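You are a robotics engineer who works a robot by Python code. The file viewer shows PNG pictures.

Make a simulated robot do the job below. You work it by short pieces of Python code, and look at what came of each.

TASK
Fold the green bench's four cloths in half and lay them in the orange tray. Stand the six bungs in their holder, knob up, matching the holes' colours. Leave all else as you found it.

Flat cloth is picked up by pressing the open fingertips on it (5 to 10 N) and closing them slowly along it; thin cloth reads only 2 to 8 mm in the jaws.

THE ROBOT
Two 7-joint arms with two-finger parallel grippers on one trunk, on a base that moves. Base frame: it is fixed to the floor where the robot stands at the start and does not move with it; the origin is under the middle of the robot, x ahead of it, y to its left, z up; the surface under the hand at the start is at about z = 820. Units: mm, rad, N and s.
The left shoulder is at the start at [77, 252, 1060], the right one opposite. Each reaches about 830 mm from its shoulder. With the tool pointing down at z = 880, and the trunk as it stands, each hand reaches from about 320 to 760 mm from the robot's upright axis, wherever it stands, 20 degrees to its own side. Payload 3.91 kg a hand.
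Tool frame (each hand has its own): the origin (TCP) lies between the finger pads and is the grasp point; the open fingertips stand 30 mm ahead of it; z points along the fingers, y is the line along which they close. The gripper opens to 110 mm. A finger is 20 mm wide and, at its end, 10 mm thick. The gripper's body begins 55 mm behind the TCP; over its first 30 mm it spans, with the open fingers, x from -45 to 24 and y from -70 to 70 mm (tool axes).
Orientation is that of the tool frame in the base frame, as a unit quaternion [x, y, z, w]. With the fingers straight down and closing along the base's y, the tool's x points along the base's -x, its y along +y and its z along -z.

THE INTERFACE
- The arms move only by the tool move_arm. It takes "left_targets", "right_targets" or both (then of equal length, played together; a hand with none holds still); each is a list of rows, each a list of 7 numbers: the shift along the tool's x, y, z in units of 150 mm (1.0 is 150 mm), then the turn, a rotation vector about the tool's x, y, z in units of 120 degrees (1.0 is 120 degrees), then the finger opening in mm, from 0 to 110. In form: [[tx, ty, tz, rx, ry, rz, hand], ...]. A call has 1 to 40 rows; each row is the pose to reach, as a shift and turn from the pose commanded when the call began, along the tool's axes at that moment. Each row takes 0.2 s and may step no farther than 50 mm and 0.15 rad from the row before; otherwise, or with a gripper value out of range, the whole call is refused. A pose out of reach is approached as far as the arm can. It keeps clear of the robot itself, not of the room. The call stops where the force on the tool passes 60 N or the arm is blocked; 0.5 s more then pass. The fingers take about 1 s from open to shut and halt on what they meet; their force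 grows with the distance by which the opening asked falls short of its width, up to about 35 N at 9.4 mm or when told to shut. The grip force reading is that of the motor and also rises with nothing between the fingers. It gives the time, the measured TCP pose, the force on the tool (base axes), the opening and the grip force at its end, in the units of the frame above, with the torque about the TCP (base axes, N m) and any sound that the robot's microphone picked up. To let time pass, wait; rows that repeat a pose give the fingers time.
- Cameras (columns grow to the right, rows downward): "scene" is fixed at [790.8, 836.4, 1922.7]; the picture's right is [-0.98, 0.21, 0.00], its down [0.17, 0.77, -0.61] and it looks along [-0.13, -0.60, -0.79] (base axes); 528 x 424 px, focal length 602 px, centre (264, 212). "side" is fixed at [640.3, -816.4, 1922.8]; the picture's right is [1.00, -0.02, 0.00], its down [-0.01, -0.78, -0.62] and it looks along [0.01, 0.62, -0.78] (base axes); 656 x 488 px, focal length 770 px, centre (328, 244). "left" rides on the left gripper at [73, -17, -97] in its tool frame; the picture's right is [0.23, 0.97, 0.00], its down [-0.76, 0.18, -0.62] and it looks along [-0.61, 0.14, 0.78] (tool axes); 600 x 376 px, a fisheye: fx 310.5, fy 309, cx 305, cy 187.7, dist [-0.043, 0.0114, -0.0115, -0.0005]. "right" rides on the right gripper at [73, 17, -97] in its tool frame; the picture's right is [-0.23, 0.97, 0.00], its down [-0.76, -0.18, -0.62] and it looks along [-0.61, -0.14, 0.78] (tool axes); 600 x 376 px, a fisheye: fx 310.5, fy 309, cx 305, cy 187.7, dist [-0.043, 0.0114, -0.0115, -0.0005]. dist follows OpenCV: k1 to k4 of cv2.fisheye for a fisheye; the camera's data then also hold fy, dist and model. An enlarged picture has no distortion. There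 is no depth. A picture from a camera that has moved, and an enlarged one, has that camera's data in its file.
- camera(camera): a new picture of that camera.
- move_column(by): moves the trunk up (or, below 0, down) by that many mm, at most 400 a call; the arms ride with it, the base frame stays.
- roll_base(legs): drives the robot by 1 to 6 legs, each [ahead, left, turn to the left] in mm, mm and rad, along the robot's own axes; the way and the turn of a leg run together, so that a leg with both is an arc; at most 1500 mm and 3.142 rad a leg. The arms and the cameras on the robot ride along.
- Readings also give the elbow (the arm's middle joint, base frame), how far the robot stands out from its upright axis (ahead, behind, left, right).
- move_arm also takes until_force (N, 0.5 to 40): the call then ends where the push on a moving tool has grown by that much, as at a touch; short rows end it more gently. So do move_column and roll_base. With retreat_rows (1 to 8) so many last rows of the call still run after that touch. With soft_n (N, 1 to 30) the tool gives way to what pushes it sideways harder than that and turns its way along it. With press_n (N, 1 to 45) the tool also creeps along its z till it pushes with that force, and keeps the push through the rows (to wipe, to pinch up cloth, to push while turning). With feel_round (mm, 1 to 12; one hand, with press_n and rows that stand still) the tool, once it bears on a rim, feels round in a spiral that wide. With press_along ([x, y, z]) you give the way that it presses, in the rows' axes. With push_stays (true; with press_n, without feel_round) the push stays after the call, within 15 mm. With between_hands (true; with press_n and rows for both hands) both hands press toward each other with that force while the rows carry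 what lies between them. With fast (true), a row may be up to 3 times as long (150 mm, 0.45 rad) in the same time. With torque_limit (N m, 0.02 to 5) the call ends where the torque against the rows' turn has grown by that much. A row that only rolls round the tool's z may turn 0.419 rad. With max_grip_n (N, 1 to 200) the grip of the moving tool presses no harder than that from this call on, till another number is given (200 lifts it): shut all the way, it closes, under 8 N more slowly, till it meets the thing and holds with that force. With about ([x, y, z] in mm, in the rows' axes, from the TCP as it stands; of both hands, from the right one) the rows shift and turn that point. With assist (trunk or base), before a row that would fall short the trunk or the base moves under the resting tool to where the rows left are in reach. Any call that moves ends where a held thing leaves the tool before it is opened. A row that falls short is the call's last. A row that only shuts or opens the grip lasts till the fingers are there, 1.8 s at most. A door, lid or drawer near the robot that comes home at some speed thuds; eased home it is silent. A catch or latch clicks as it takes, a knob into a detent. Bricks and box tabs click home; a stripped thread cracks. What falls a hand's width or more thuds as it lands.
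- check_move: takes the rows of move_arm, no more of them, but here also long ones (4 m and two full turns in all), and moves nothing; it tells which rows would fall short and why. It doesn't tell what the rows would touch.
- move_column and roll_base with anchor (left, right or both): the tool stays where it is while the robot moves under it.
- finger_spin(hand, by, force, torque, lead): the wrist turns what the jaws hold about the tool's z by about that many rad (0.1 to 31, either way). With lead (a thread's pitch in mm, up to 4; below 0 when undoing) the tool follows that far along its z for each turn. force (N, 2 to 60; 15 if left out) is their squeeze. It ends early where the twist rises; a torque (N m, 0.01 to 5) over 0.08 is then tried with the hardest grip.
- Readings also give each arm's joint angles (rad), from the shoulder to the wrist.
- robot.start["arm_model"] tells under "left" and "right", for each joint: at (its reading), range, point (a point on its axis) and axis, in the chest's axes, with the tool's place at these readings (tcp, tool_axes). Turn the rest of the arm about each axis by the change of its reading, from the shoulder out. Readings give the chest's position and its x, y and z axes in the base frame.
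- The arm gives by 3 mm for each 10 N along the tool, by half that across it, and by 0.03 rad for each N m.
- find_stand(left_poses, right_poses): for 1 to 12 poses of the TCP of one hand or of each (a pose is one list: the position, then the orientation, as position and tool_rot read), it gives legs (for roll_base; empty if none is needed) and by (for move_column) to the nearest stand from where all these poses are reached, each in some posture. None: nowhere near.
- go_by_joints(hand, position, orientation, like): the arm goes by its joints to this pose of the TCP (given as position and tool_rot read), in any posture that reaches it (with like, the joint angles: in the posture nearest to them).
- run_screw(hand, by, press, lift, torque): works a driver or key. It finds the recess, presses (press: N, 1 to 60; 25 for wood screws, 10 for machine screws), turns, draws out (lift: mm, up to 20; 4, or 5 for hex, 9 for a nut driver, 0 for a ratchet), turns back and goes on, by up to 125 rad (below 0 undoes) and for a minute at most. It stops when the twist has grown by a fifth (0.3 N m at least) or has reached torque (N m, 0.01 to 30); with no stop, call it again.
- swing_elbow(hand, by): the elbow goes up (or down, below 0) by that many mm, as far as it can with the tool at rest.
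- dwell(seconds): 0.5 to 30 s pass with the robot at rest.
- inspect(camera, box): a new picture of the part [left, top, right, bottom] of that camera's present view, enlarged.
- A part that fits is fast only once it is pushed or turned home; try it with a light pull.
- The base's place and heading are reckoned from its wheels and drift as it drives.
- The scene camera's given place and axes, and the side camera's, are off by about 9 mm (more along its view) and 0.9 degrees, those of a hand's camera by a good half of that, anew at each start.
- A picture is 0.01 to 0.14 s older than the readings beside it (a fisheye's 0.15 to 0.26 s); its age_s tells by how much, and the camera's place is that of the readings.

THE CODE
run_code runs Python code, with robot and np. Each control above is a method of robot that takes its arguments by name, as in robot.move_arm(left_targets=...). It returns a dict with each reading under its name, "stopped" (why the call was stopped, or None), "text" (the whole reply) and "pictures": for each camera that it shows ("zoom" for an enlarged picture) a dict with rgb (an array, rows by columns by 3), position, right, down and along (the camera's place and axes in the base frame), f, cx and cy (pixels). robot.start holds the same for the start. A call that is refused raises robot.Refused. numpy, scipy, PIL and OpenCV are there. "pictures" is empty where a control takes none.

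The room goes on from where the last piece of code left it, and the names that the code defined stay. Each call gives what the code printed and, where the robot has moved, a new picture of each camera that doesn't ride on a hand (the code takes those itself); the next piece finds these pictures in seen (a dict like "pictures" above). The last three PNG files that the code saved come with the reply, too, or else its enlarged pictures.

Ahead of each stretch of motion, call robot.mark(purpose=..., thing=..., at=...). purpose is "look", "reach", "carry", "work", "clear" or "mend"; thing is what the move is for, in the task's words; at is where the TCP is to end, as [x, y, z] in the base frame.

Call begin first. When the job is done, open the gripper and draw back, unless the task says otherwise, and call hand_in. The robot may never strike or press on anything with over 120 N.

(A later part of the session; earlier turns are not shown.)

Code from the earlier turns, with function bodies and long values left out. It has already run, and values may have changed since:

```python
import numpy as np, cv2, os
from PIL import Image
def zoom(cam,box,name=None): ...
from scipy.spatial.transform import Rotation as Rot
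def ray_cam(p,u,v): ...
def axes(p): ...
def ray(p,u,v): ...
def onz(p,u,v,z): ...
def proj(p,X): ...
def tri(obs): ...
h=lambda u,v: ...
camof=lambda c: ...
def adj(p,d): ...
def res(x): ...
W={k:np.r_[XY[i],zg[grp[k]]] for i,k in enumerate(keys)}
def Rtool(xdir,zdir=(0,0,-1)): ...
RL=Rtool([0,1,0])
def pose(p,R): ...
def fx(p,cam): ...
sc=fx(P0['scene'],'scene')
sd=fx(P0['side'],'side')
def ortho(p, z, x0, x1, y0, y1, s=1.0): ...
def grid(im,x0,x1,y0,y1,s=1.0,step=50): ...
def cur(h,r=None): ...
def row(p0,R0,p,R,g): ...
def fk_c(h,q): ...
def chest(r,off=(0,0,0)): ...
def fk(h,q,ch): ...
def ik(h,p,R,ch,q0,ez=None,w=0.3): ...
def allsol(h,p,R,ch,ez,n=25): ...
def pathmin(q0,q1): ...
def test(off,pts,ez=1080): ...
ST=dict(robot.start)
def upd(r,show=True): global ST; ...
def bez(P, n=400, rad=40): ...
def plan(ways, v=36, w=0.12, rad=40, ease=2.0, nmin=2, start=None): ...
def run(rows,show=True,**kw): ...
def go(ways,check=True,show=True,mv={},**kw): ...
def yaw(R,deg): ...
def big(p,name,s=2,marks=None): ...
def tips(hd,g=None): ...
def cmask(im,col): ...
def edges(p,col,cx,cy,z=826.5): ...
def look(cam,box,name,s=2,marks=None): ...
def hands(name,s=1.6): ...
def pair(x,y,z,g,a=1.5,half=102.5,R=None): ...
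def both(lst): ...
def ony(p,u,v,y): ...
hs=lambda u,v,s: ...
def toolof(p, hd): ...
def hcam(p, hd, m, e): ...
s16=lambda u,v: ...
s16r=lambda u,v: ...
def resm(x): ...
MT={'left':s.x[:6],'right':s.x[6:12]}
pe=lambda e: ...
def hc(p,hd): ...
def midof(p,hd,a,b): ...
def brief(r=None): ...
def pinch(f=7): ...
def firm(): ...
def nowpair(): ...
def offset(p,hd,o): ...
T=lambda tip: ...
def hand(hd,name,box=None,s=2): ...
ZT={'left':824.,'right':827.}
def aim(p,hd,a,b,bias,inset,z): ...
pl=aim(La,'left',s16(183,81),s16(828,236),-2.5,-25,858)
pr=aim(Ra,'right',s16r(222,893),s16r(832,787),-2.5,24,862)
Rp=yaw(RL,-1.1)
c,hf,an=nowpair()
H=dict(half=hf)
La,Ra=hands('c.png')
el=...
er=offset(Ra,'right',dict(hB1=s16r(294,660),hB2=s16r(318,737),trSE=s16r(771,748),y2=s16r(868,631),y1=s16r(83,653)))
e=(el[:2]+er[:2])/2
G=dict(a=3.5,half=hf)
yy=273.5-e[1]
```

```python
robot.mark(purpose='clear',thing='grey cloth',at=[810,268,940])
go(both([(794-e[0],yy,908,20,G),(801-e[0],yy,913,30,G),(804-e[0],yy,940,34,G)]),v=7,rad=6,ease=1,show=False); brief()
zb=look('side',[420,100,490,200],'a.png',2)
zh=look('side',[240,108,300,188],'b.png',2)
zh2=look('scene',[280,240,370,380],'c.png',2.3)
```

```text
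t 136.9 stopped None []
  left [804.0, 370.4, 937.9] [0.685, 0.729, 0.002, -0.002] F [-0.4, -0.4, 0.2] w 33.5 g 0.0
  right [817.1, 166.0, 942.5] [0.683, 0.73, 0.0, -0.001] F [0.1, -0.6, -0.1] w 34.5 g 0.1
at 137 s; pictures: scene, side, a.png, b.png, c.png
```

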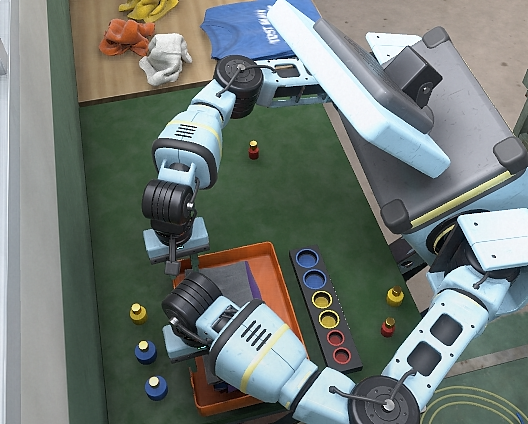

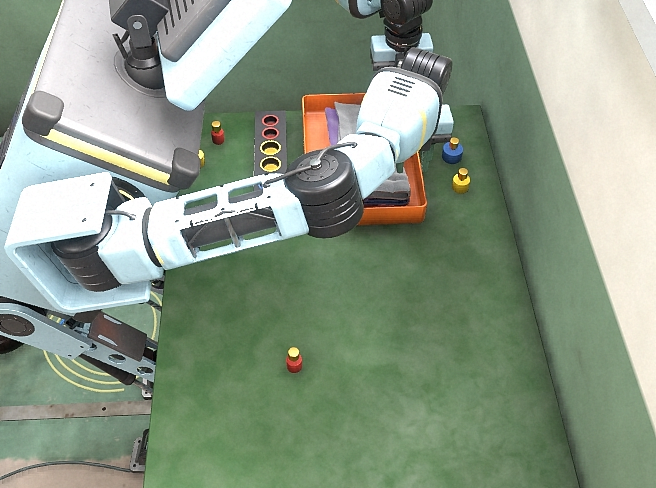

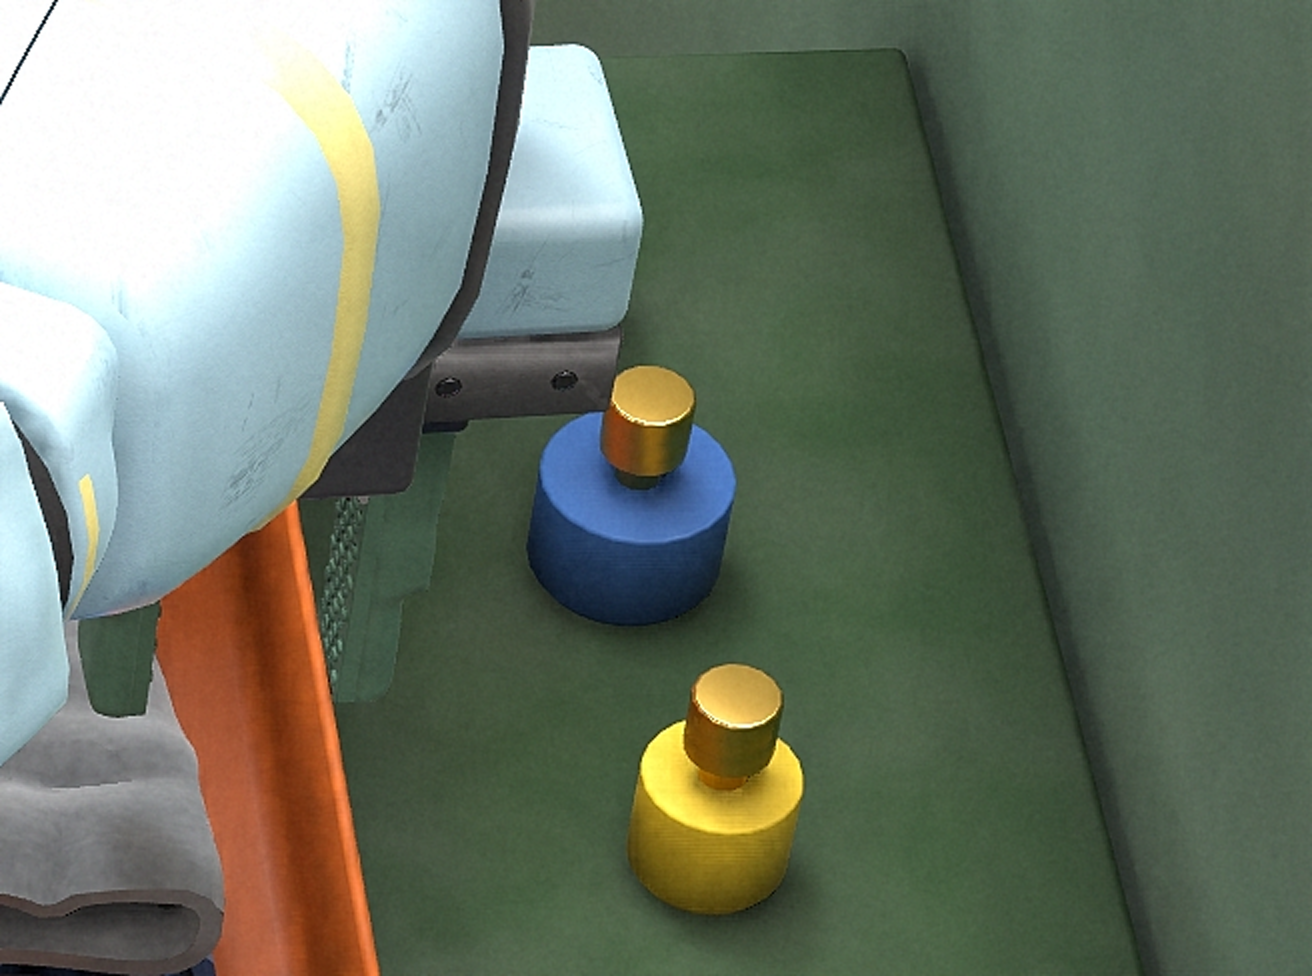

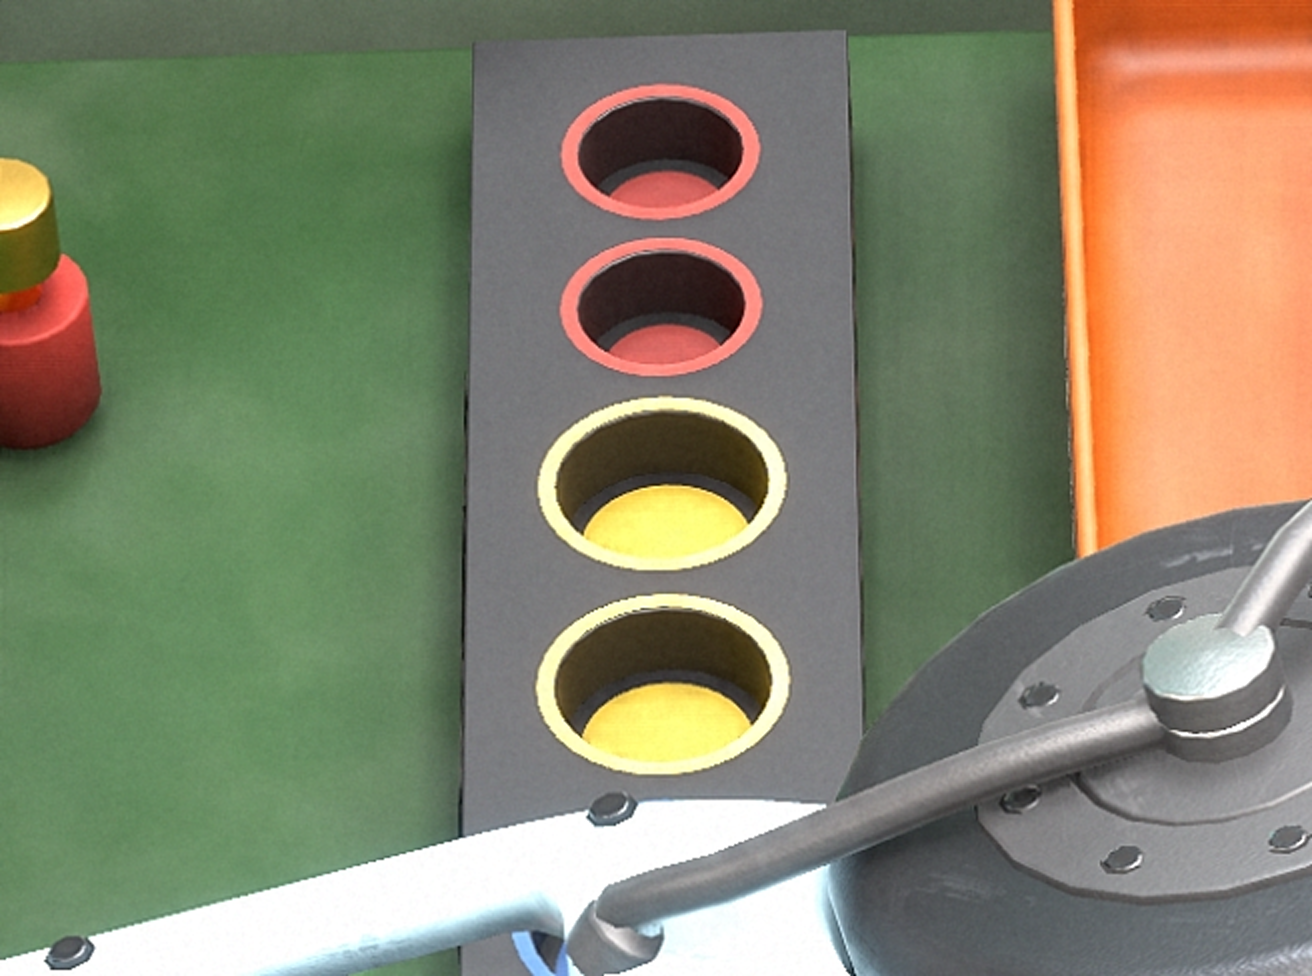

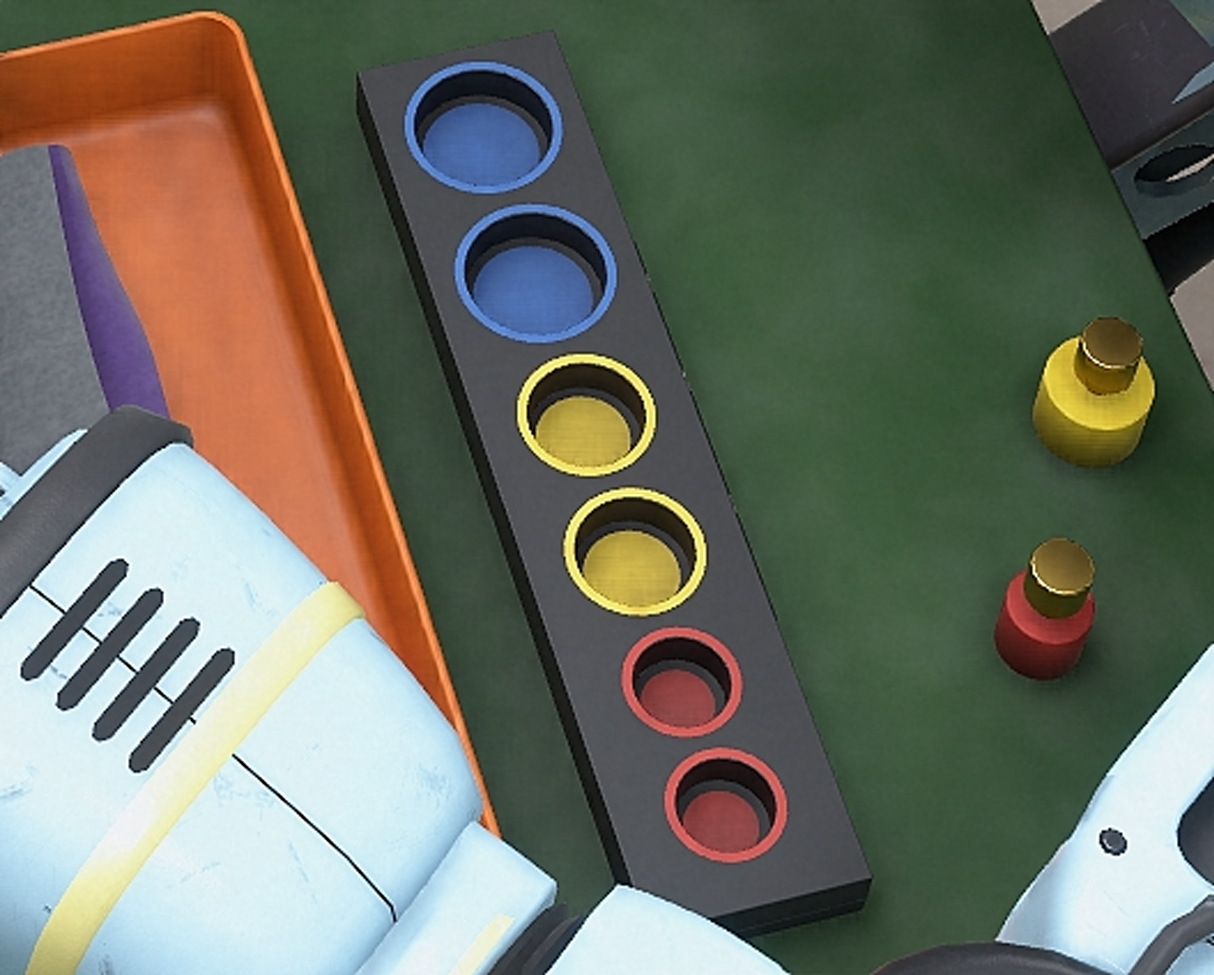

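```python
def wid(p,s,a,b,z): return np.linalg.norm(onz(p,*hs(*a,s),z)-onz(p,*hs(*b,s),z))
def zat(p,s,uv,y): return ony(p,*hs(*uv,s),y)[2]
print('holes inner',wid(zh,2,(579,152),(743,150),840.6),wid(zh,2,(557,484),(769,482),840.6),'outer',wid(zh,2,(561,152),(761,150),840.6),wid(zh,2,(538,484),(788,482),840.6))
print('blue hole',wid(zh2,2.3,(414,127),(552,127),840.6),wid(zh2,2.3,(404,127),(563,127),840.6), 'floor disc Y',wid(zh2,2.3,(582,567),(680,567),826))
print('bodies',wid(zb,2,(539,477),(736,477),843),wid(zb,2,(639,772),(804,772),843),wid(zh2,2.3,(1005,610),(1096,610),843),'knob',wid(zb,2,(611,395),(695,395),866))
print('b2 z: top',zat(zb,2,(653,395),293.4),'knob bottom',zat(zb,2,(643,477),284.6),'body top',zat(zb,2,(637,543),273),'bottom',zat(zb,2,(627,624),273))
print('y2 z: top',zat(zb,2,(738,694),208.5),'knob bottom',zat(zb,2,(728,779),199.7),'body top',zat(zb,2,(720,833),192),'bottom',zat(zb,2,(711,912),192))
print('hole floor',zat(zh,2,(664,473),304.8+17.5), zat(zh,2,(662,160),385.8+13.7))
def chk(hd,lst,start=None):
    p0,R0=cur(hd); o=robot.check_move(**{hd+'_targets':[row(p0,R0,p,R,30) for p,R in lst]}); return o['text']
Rv=yaw(RL,0)
for nm,b,hl in(('b1',(903,366),(553,205)),('b2',(915,290),(554,150)),('y2',(922,205),(551,255))):
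    lst=[([b[0],b[1],925],Rv),([b[0],b[1],874],Rv),([b[0]-10,b[1],945],Rv)]
    print(nm,chk('left',lst))
```

```text
holes inner 27.894475869497874 34.924910224582085 outer 34.02051479363131 41.18757171429524
blue hole 42.686273741408954 49.18190296596816 floor disc Y 28.497395688589766
bodies 40.54732210680445 32.81352055234614 25.82673525268897 knob 17.08961139163741
b2 z: top 866.3271875416781 knob bottom 851.838191951126 body top 844.5203225102077 bottom 821.185255435232
y2 z: top 866.7398660740835 knob bottom 851.9052139186965 body top 844.6409263562084 bottom 821.658386858348
hole floor 826.3576795623005 826.2654442584467
b1 every row is in reach
b2 every row is in reach
y2 left hand would fall short: row 1, 2, 3 (row 1: the arm would meet the other arm; short by 9.0 mm and 0.0 rad; another posture of the arm reaches the last pose; with assist the robot looks for a place from which the rows are in reach)
at 137 s; pictures: scene, side
```

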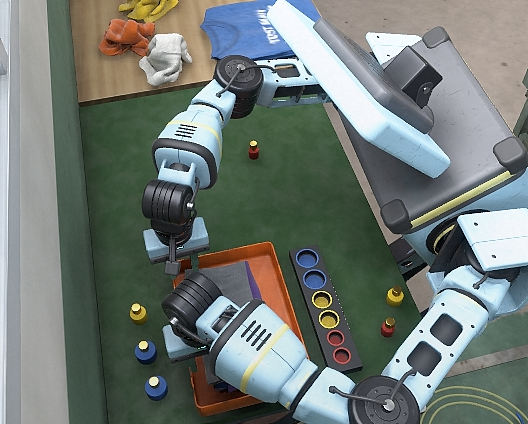

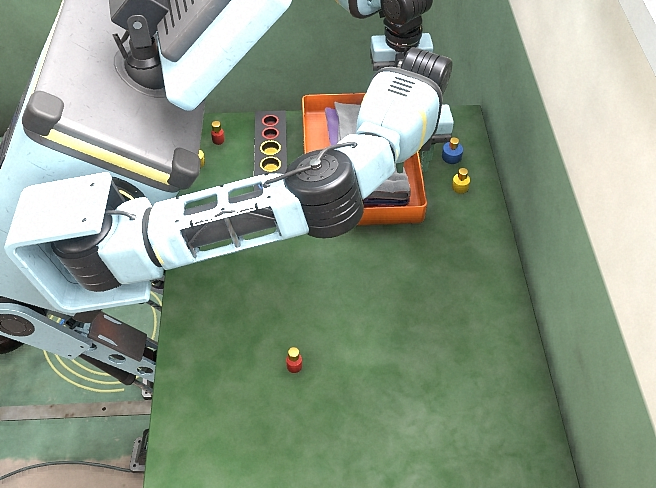

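```python
for uv in((510,0),(583,190),(656,380)):
    o,d=ray(sd,*uv); print(o+d*(1003-o[0])/d[0])
def chk2(l,r):
    return robot.check_move(left_targets=[row(*cur('left'),p,R,30) for p,R in l],right_targets=[row(*cur('right'),p,R,30) for p,R in r])['text']
park=([640,-170,960],RL)
for ya in (0,20,-20):
  Rv=yaw(RL,ya)
  for nm,b,hl in(('b1',(903,366),(554,150)),('b2',(915,290),(553,205)),('y2',(922,205),(551,255))):
    l=[([804,370,945],Rv),([b[0],b[1],925],Rv),([b[0],b[1],874],Rv),([b[0]-10,b[1],945],Rv),([hl[0]+10,hl[1],945],Rv),([hl[0],hl[1],876],Rv)]
    print(ya,nm,chk2(l,[park]*len(l)))
```

```text
[1003.   435.3 1090. ]
[1003.  -102.6 1147.9]
[1003.  -415.4 1181.5]
0 b1 every row is in reach
0 b2 every row is in reach
0 y2 every row is in reach
20 b1 every row is in reach
20 b2 every row is in reach
20 y2 every row is in reach
-20 b1 every row is in reach
-20 b2 every row is in reach
-20 y2 every row is in reach
at 137 s; pictures: scene, side
```

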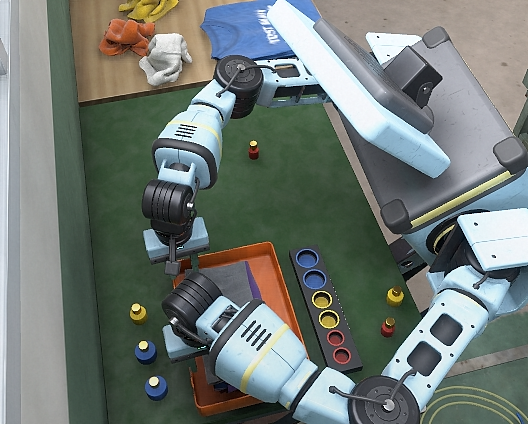

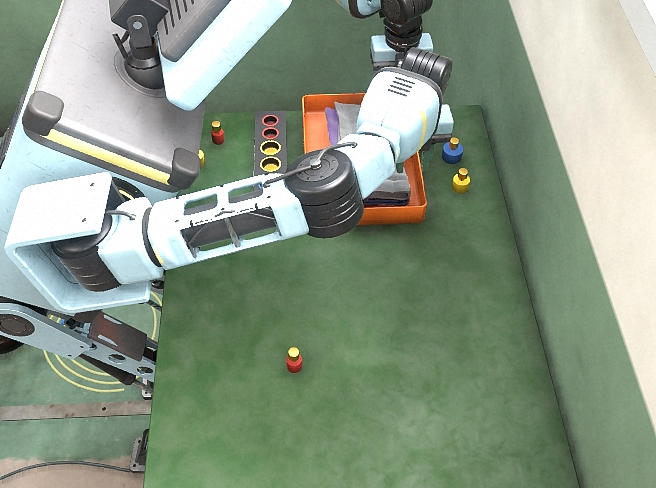

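```python
print('dado',onz(sc,55,200,1130),onz(sc,68,424,1110))
Rv=yaw(RL,0)
robot.mark(purpose='reach',thing='blue bung',at=[904,365,918])
go({'left':[([850,368,950],yaw(RL,2),36),([904,365,945],Rv,36),([904,365,918],Rv,36)],'right':[([810,110,965],yaw(RL,2),36),([780,-150,960],Rv,36),([772,-226,950],Rv,36)]},v=38,rad=30,show=False); brief()
def circ(c,r,n=72,R=None):
    a=np.linspace(0,2*np.pi,n,endpoint=False); v=np.c_[np.cos(a),np.sin(a),0*a]*r
    return np.array(c,float)+(v if R is None else R.apply(v))
def zoom_at(hd,X,half):
    p=robot.camera(camera=hd)['pictures'][hd]; u,v=proj(hc(p,hd),np.array(X,float))
    w=half*600/376; u=np.clip(u,w,600-w); v=np.clip(v,half,376-half)
    z=zoom(hd,[int(u-w),int(v-half),int(u+w),int(v+half)])
    tp,R=toolof(p,hd); m=MT[hd]
    return adj(z,np.r_[R.apply(m[:3]),R.apply(m[3:])]),tp,R
def draw(p,name,curves,s=2):
    im=cv2.resize(p['rgb'],None,fx=s,fy=s,interpolation=cv2.INTER_CUBIC)
    for P in curves:
        for u,v in proj(p,P): cv2.circle(im,(int(round(((u+.5)*s-.5)*16)),int(round(((v+.5)*s-.5)*16))),20,(255,0,255),-1,cv2.LINE_AA,4)
    Image.fromarray(im).save(name)
RB={'blue':20.2,'yellow':16.3,'red':12.8}
def bung_curves(c,col): # c: middle of the underside
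    c=np.array(c,float); return [circ(c,RB[col]),circ(c+[0,0,23.2],RB[col]),circ(c+[0,0,45.2],8.5,36)]
g=np.array([904,365,819.])
zq,tp,Rt=zoom_at('left',g+[0,0,25],75); print({k:v for k,v in zq.items() if k!='rgb'},zq['rgb'].shape)
draw(zq,'a.png',bung_curves(g,'blue'))
zc=look('scene',[170,245,310,405],'b.png',2)
zs=look('side',[300,95,430,225],'c.png',1.5)
```

```text
dado [1002.2  127.  1130. ] [ 992.6  512.5 1110. ]
t 140.0 stopped None []
  left [904.0, 364.7, 918.9] [0.706, 0.708, -0.002, 0.0] F [-0.2, -0.3, 0.3] w 36.5 g 0.1
  right [769.7, -225.9, 951.3] [0.706, 0.708, -0.001, 0.001] F [0.1, -0.2, 0.0] w 34.5 g 0.1
{'position': array([ 878.7,  438.5, 1015.1]), 'right': array([ 1. ,  0.2, -0. ]), 'down': array([ 0.2, -0.8,  0.6]), 'along': array([ 0.1, -0.6, -0.8]), 'f': 653.5, 'cx': 254.1, 'cy': 500.1, 'age_s': 0.237} (600, 600, 3)
at 140 s; pictures: scene, side, a.png, b.png, c.png
```

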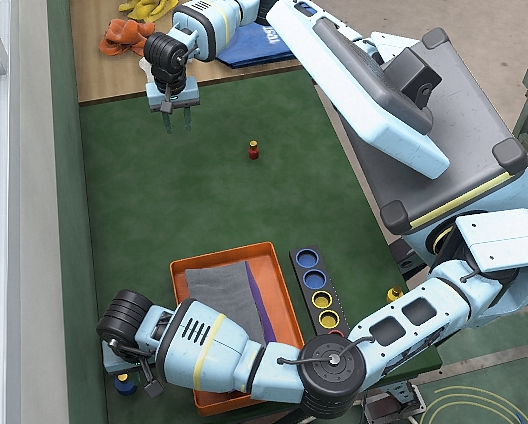

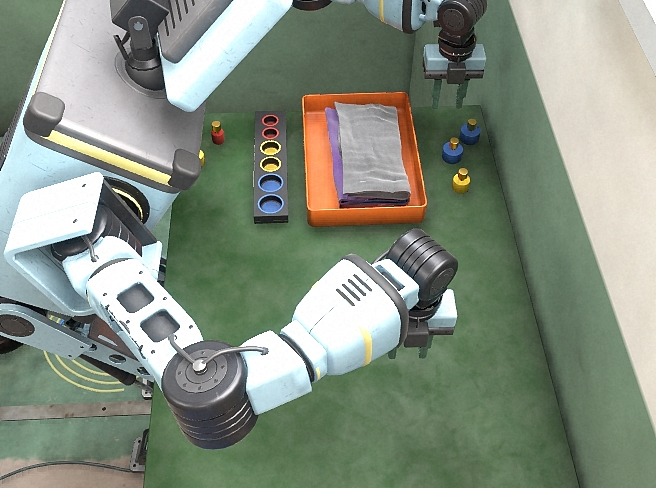

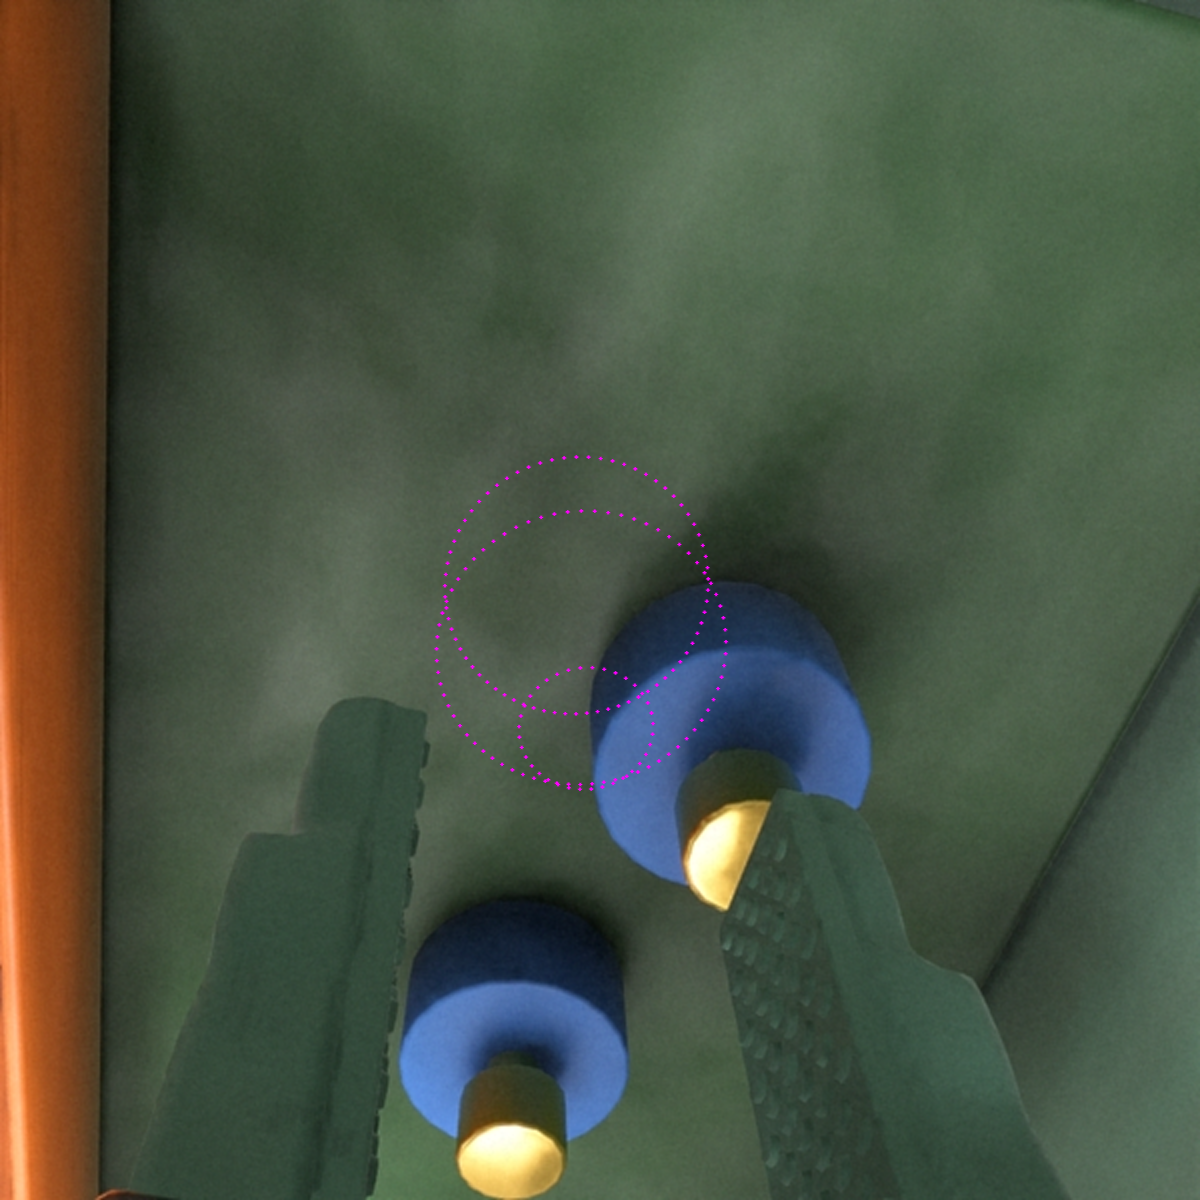

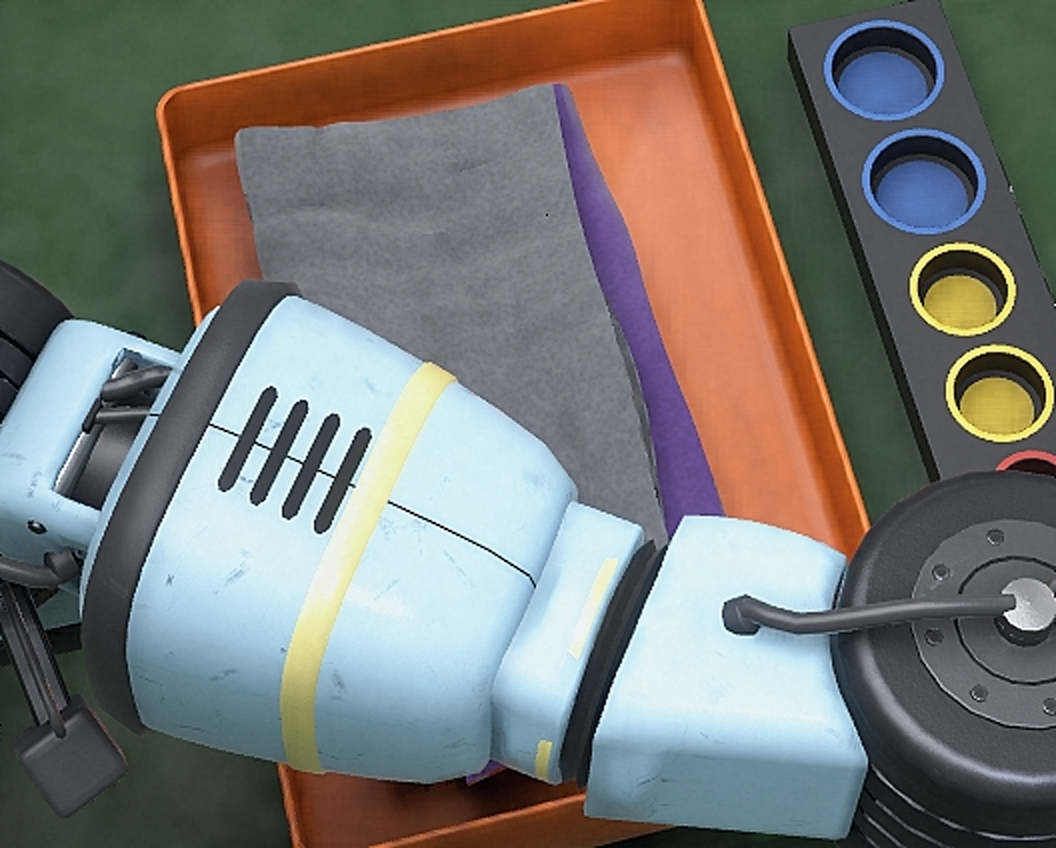

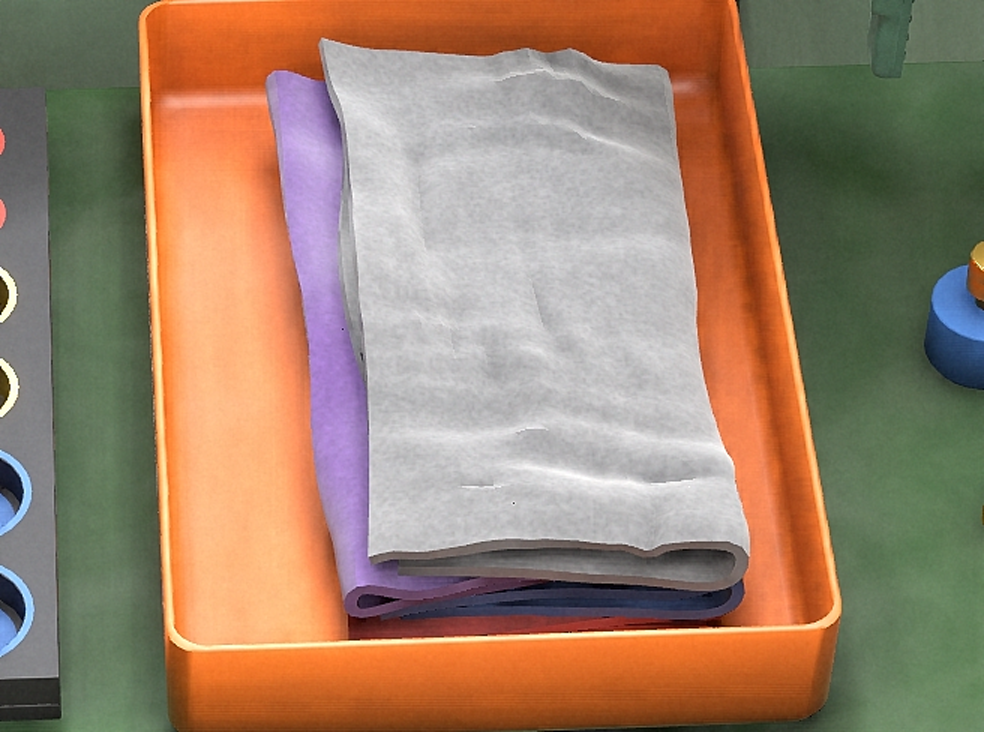

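```python
print('hand: b1 body top',onz(zq,*h(732,766),842),'b2 body top',onz(zq,*h(513,1065),842),'b2 knob',onz(zq,*h(511,1160),864))
zs=look('side',[410,60,510,210],'a.png',2,tips('left')+[W['b1'],W['b2'],W['y2']])
zc=look('scene',[90,330,190,420],'b.png',2,tips('left')+[W['b1'],W['b2'],W['y2']])
La=hand('left','c.png')
print(ST['text'])
```

```text
hand: b1 body top [930.4 353.6 842. ] b2 body top [912.5 288.2 842. ] b2 knob [912.7 286.9 864. ]
clock: 140.0
left_position: [904.0, 364.7, 918.9]
left_tool_rot: [0.706, 0.708, -0.002, 0.0]
left_contact_force: [-0.2, -0.3, 0.3]
left_torque: [0.01, -0.03, 0.02]
left_gripper_width: 36.5
left_grasp_force: 0.1
left_joint angles: [2.232, 0.49, -1.592, 1.07, 1.637, -1.634, -0.988]
left_elbow: [632.0, 509.0, 1088.0]
right_position: [769.7, -225.9, 951.3]
right_tool_rot: [0.706, 0.708, -0.001, 0.001]
right_contact_force: [0.1, -0.2, 0.0]
right_torque: [0.05, 0.01, -0.01]
right_gripper_width: 34.5
right_grasp_force: 0.1
right_joint angles: [2.519, 1.018, -1.841, 1.717, -1.37, 1.602, -0.899]
right_elbow: [512.0, -394.1, 1126.1]
left joints allow a turn about the tool's z of: [1.92, -4.014]
right joints allow a turn about the tool's z of: [3.84, -2.094]
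trunk travel left (down, up): [-322.0, 192.0]
robot x, y, heading: [244.4, 127.9, -0.004]
stands out: [710.0, 310.0, 450.0, 590.0]
chest position: [308.2, 127.0, 1070.3]
chest axes: [[0.8442, -0.002, -0.5361], [0.0024, 1.0, 0.0001], [0.5361, -0.0014, 0.8442]]
stops so far: 1
at 140 s; pictures: a.png, b.png, c.png
```

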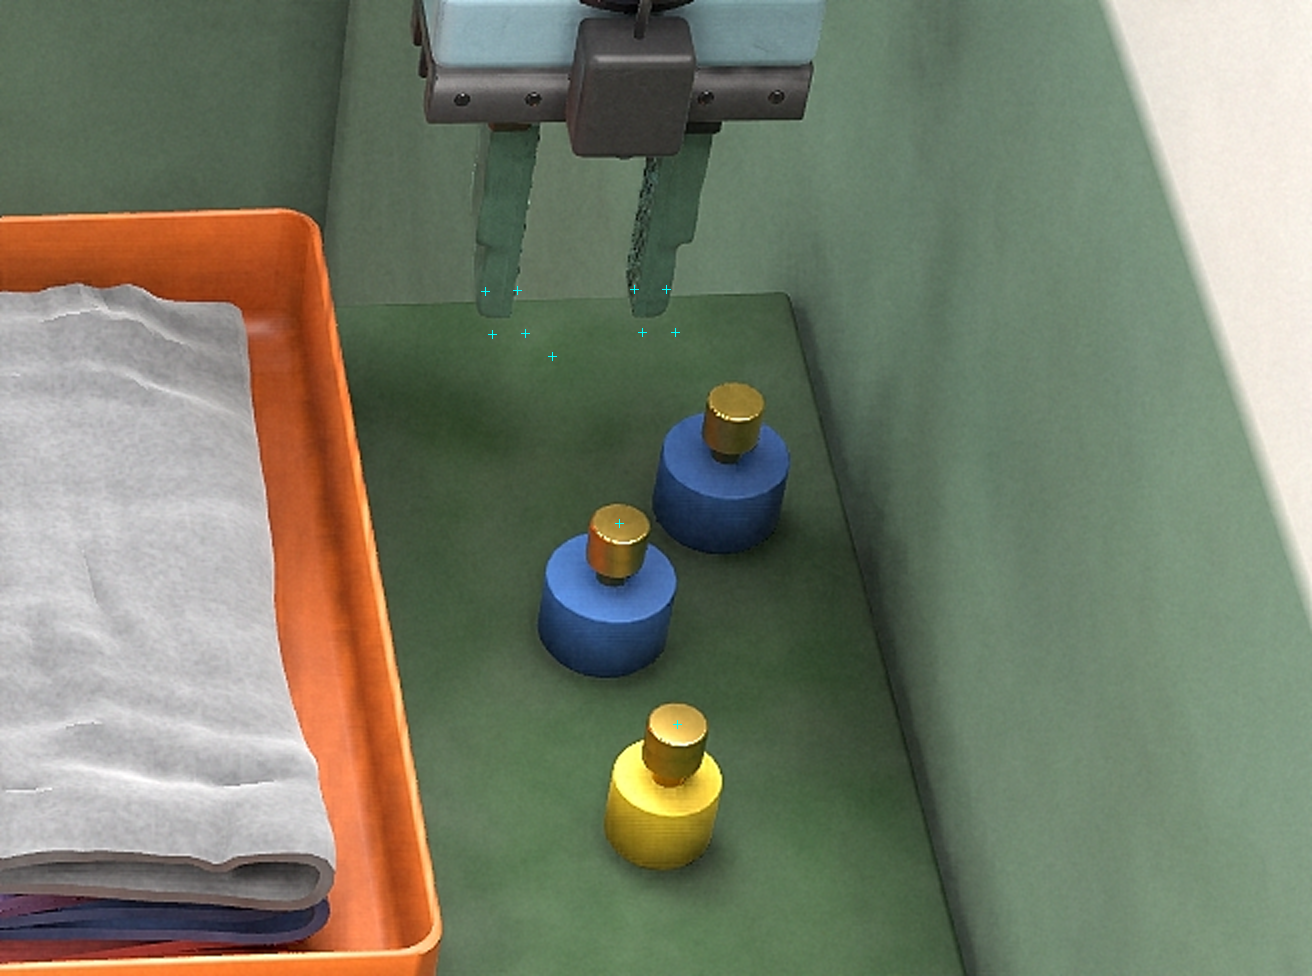

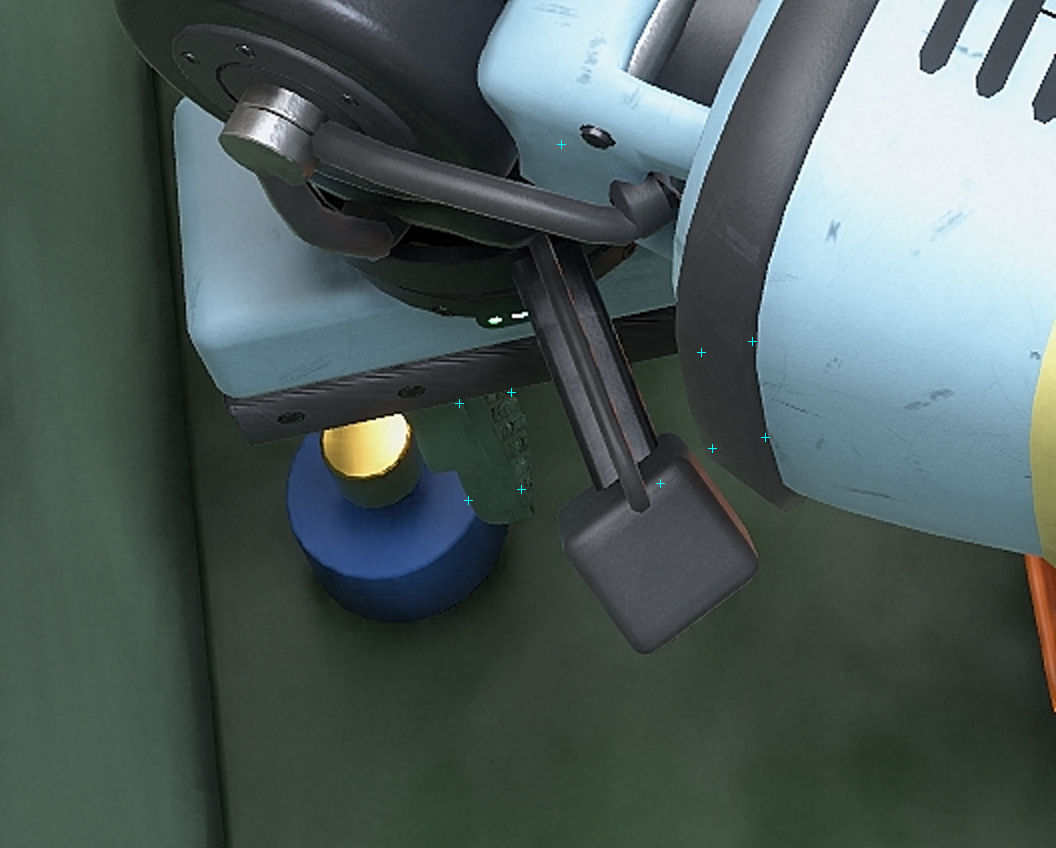

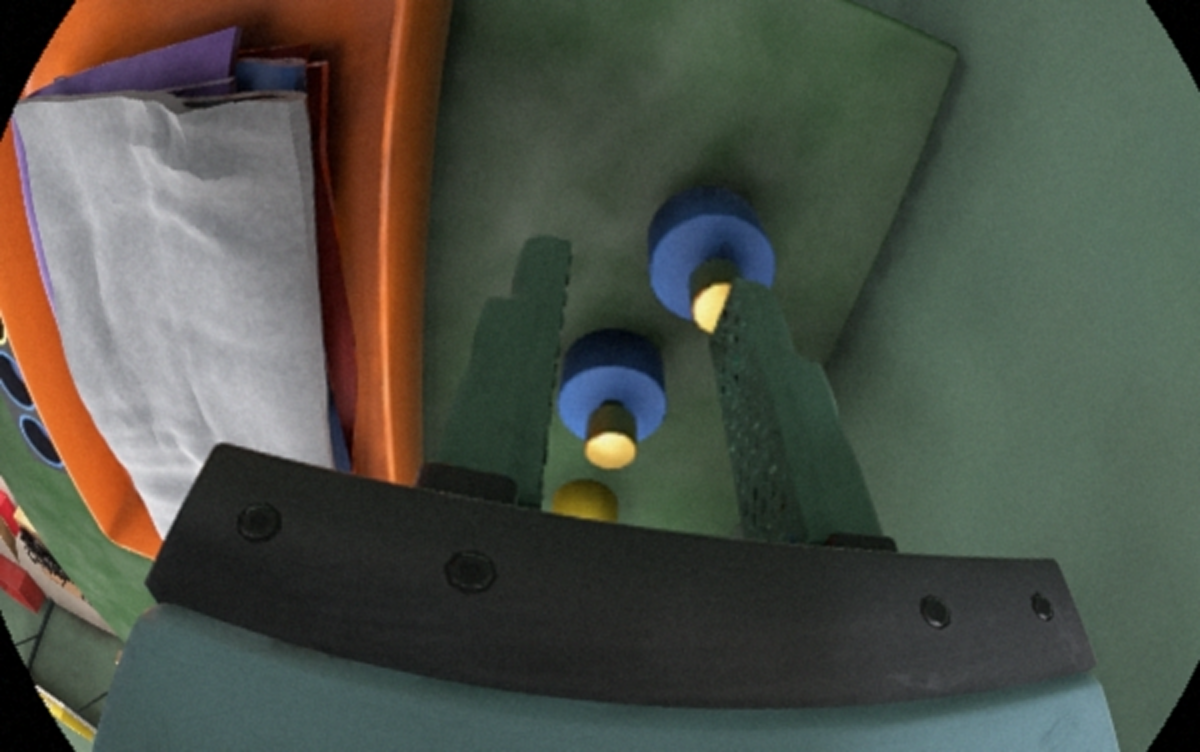

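```python
upd(robot.dwell(seconds=1.0),False); brief()
zs=look('side',[410,60,510,210],'a.png',2,[W['b1'],W['b2'],W['y2']])
zc=look('scene',[90,330,190,420],'b.png',1.5)
La=hand('left','c.png')
```

```text
t 141.0 stopped None []
  left [903.9, 364.8, 918.4] [0.706, 0.708, -0.002, 0.0] F [-0.3, -0.2, 0.3] w 36.5 g 0.0
  right [769.7, -225.6, 951.4] [0.707, 0.707, -0.001, 0.001] F [0.2, -0.4, 0.1] w 34.5 g 0.1
at 141 s; pictures: scene, side, a.png, b.png, c.png
```

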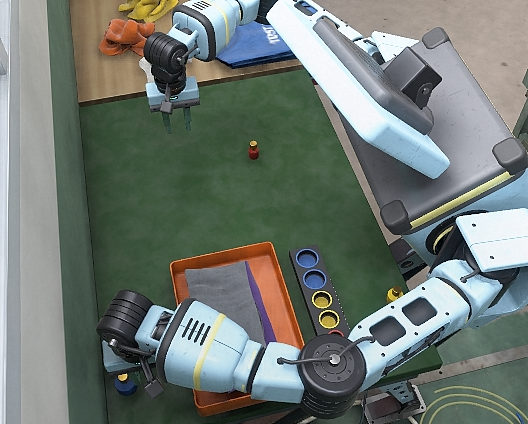

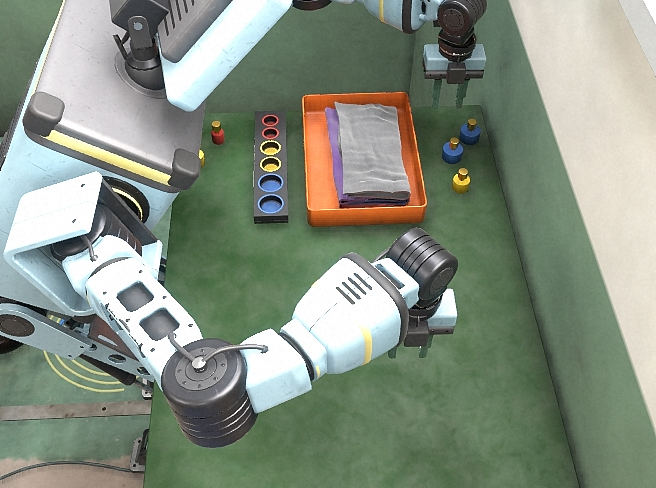

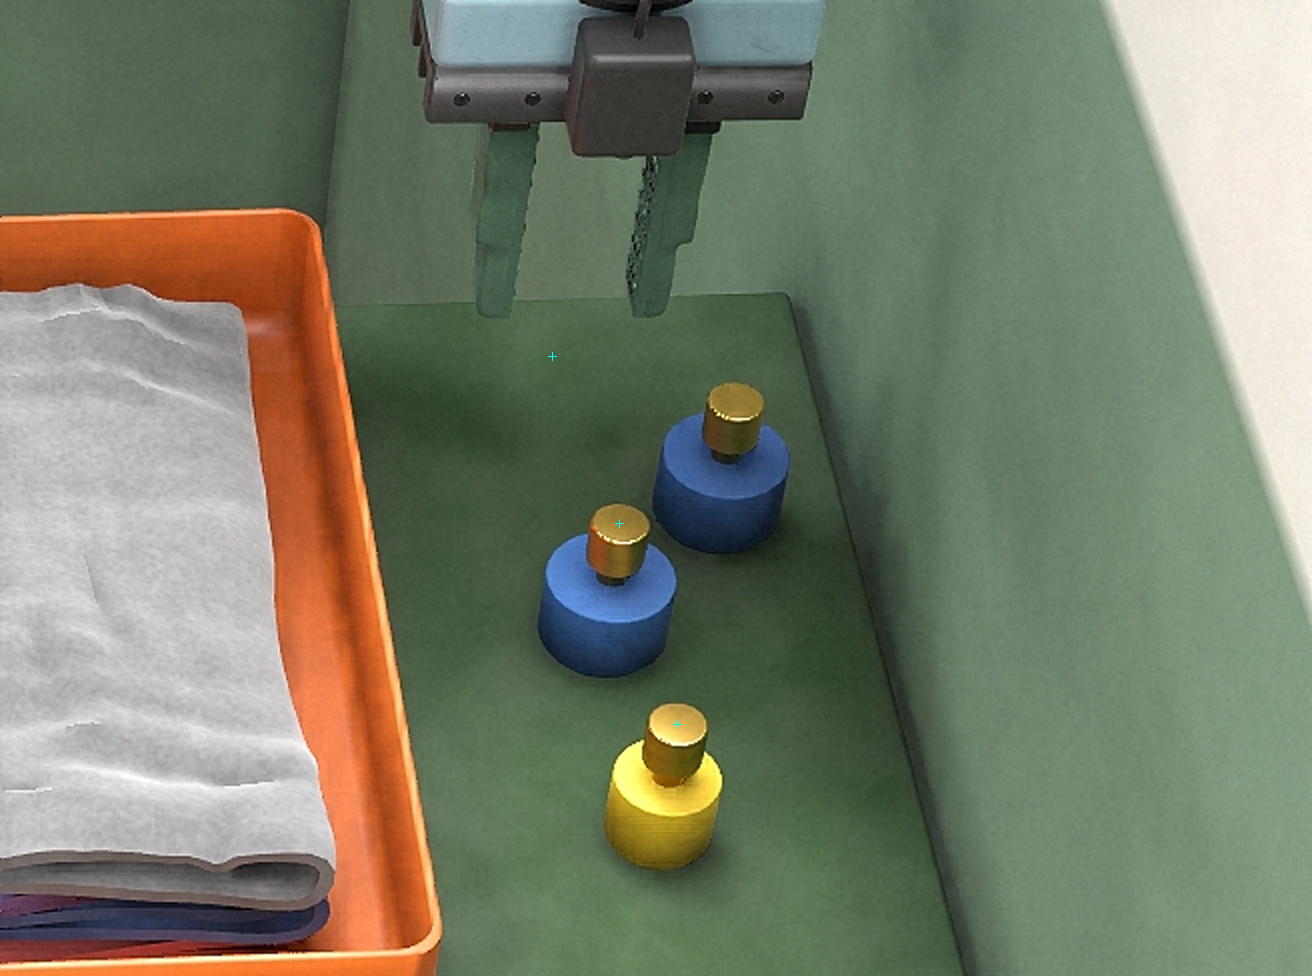

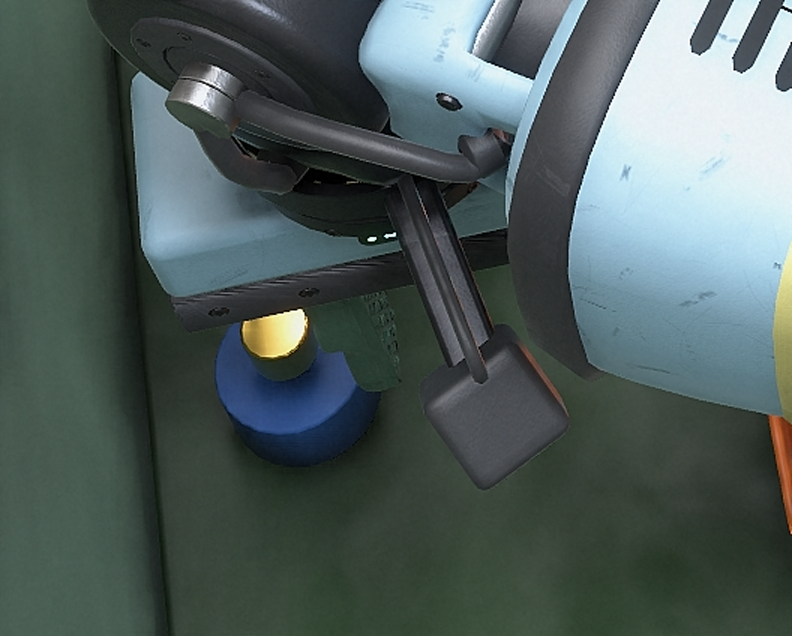

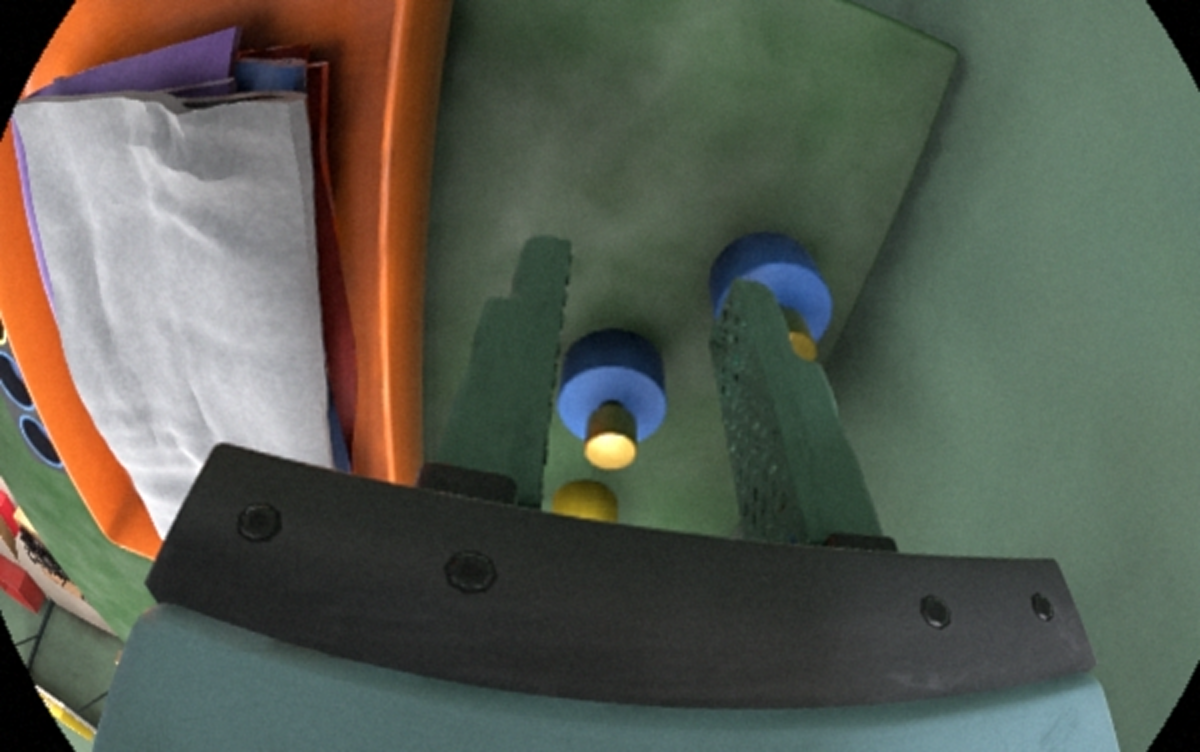

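```python
b1,e_=tri([(zs,*h(735,400)),(zc,*hs(275,331,1.5))]); print('b1',b1,e_,onz(zs,*h(735,400),866.5),'wall',onz(zs,*h(790,293),821),onz(zs,*h(965,975),821))
b1=onz(zs,*h(735,400),866.5); W['b1']=b1
EL=np.array([-3.5,5.5,2.5])   # true minus told, left hand, far side
Rw=Rtool([-1,0,0],[np.sin(np.radians(15)),0,-np.cos(np.radians(15))])
def grasp_tcp(knobtop,R,E): # finger centre line through the knob's middle, tips 10 mm past it
    return np.array(knobtop)+[0,0,-7.3]-R.apply([0,0,20])-E
Gp=grasp_tcp(b1,Rw,EL); hov=Gp+Rw.apply([0,0,-32]); print(Gp,hov)
HM=[(a,b,c) for a in(-24,24) for b in(-60,60) for c in(-55,-105)]+[(-48,b,c) for b in(-20,20) for c in(-55,-110)]+[(105,-17,-95),(90,-35,-80),(90,0,-80)]+[(58*np.cos(t),58*np.sin(t),c) for t in np.linspace(0,6.28,13) for c in(-150,-190,-230)]+[(a,b,30) for a in(-10,10) for b in(-30,30)]
def sweep(hd,rows):
    p0,R0=cur(hd); out=[]
    for r in rows[hd+'_targets']:
        p=p0+R0.apply(np.array(r[:3])*150); R=R0*Rot.from_rotvec(np.array(r[3:6])*np.radians(120)); P=p+R.apply(HM); out.append((P[:,0].max(),P[:,2].min()))
    return np.array(out)
Rmid=Rot.from_euler('y',-9,degrees=True)*yaw(RL,65)
rows=plan({'left':[([918,352,920],Rmid,35),(hov,Rw,34)]},v=20,w=0.13,rad=15,ease=1.5)
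sw=sweep('left',rows); print(len(sw),'max x',sw[:,0].max(),'min z',sw[:,1].min()); print(robot.check_move(**rows)['text'])
Rh=yaw(Rw,-90); print(chk('left',[(hov,Rw),(Gp,Rw),(Gp+[-10,0,75],Rw),([760,250,960],yaw(Rw,-45)),([560,160,955],Rh),([553,156,883],Rh)]))
```

```text
b1 [953.5 348.3 866.3] [0.1, 0.1] [953.3 348.1 866.5] wall [992.4 450.1 821. ] [1000.8  148.9  821. ]
[951.7 342.6 876. ] [943.4 342.6 906.9]
14 max x 975.5131645157284 min z 875.3621777287331
every row is in reach
every row is in reach
at 141 s; pictures: scene, side
```

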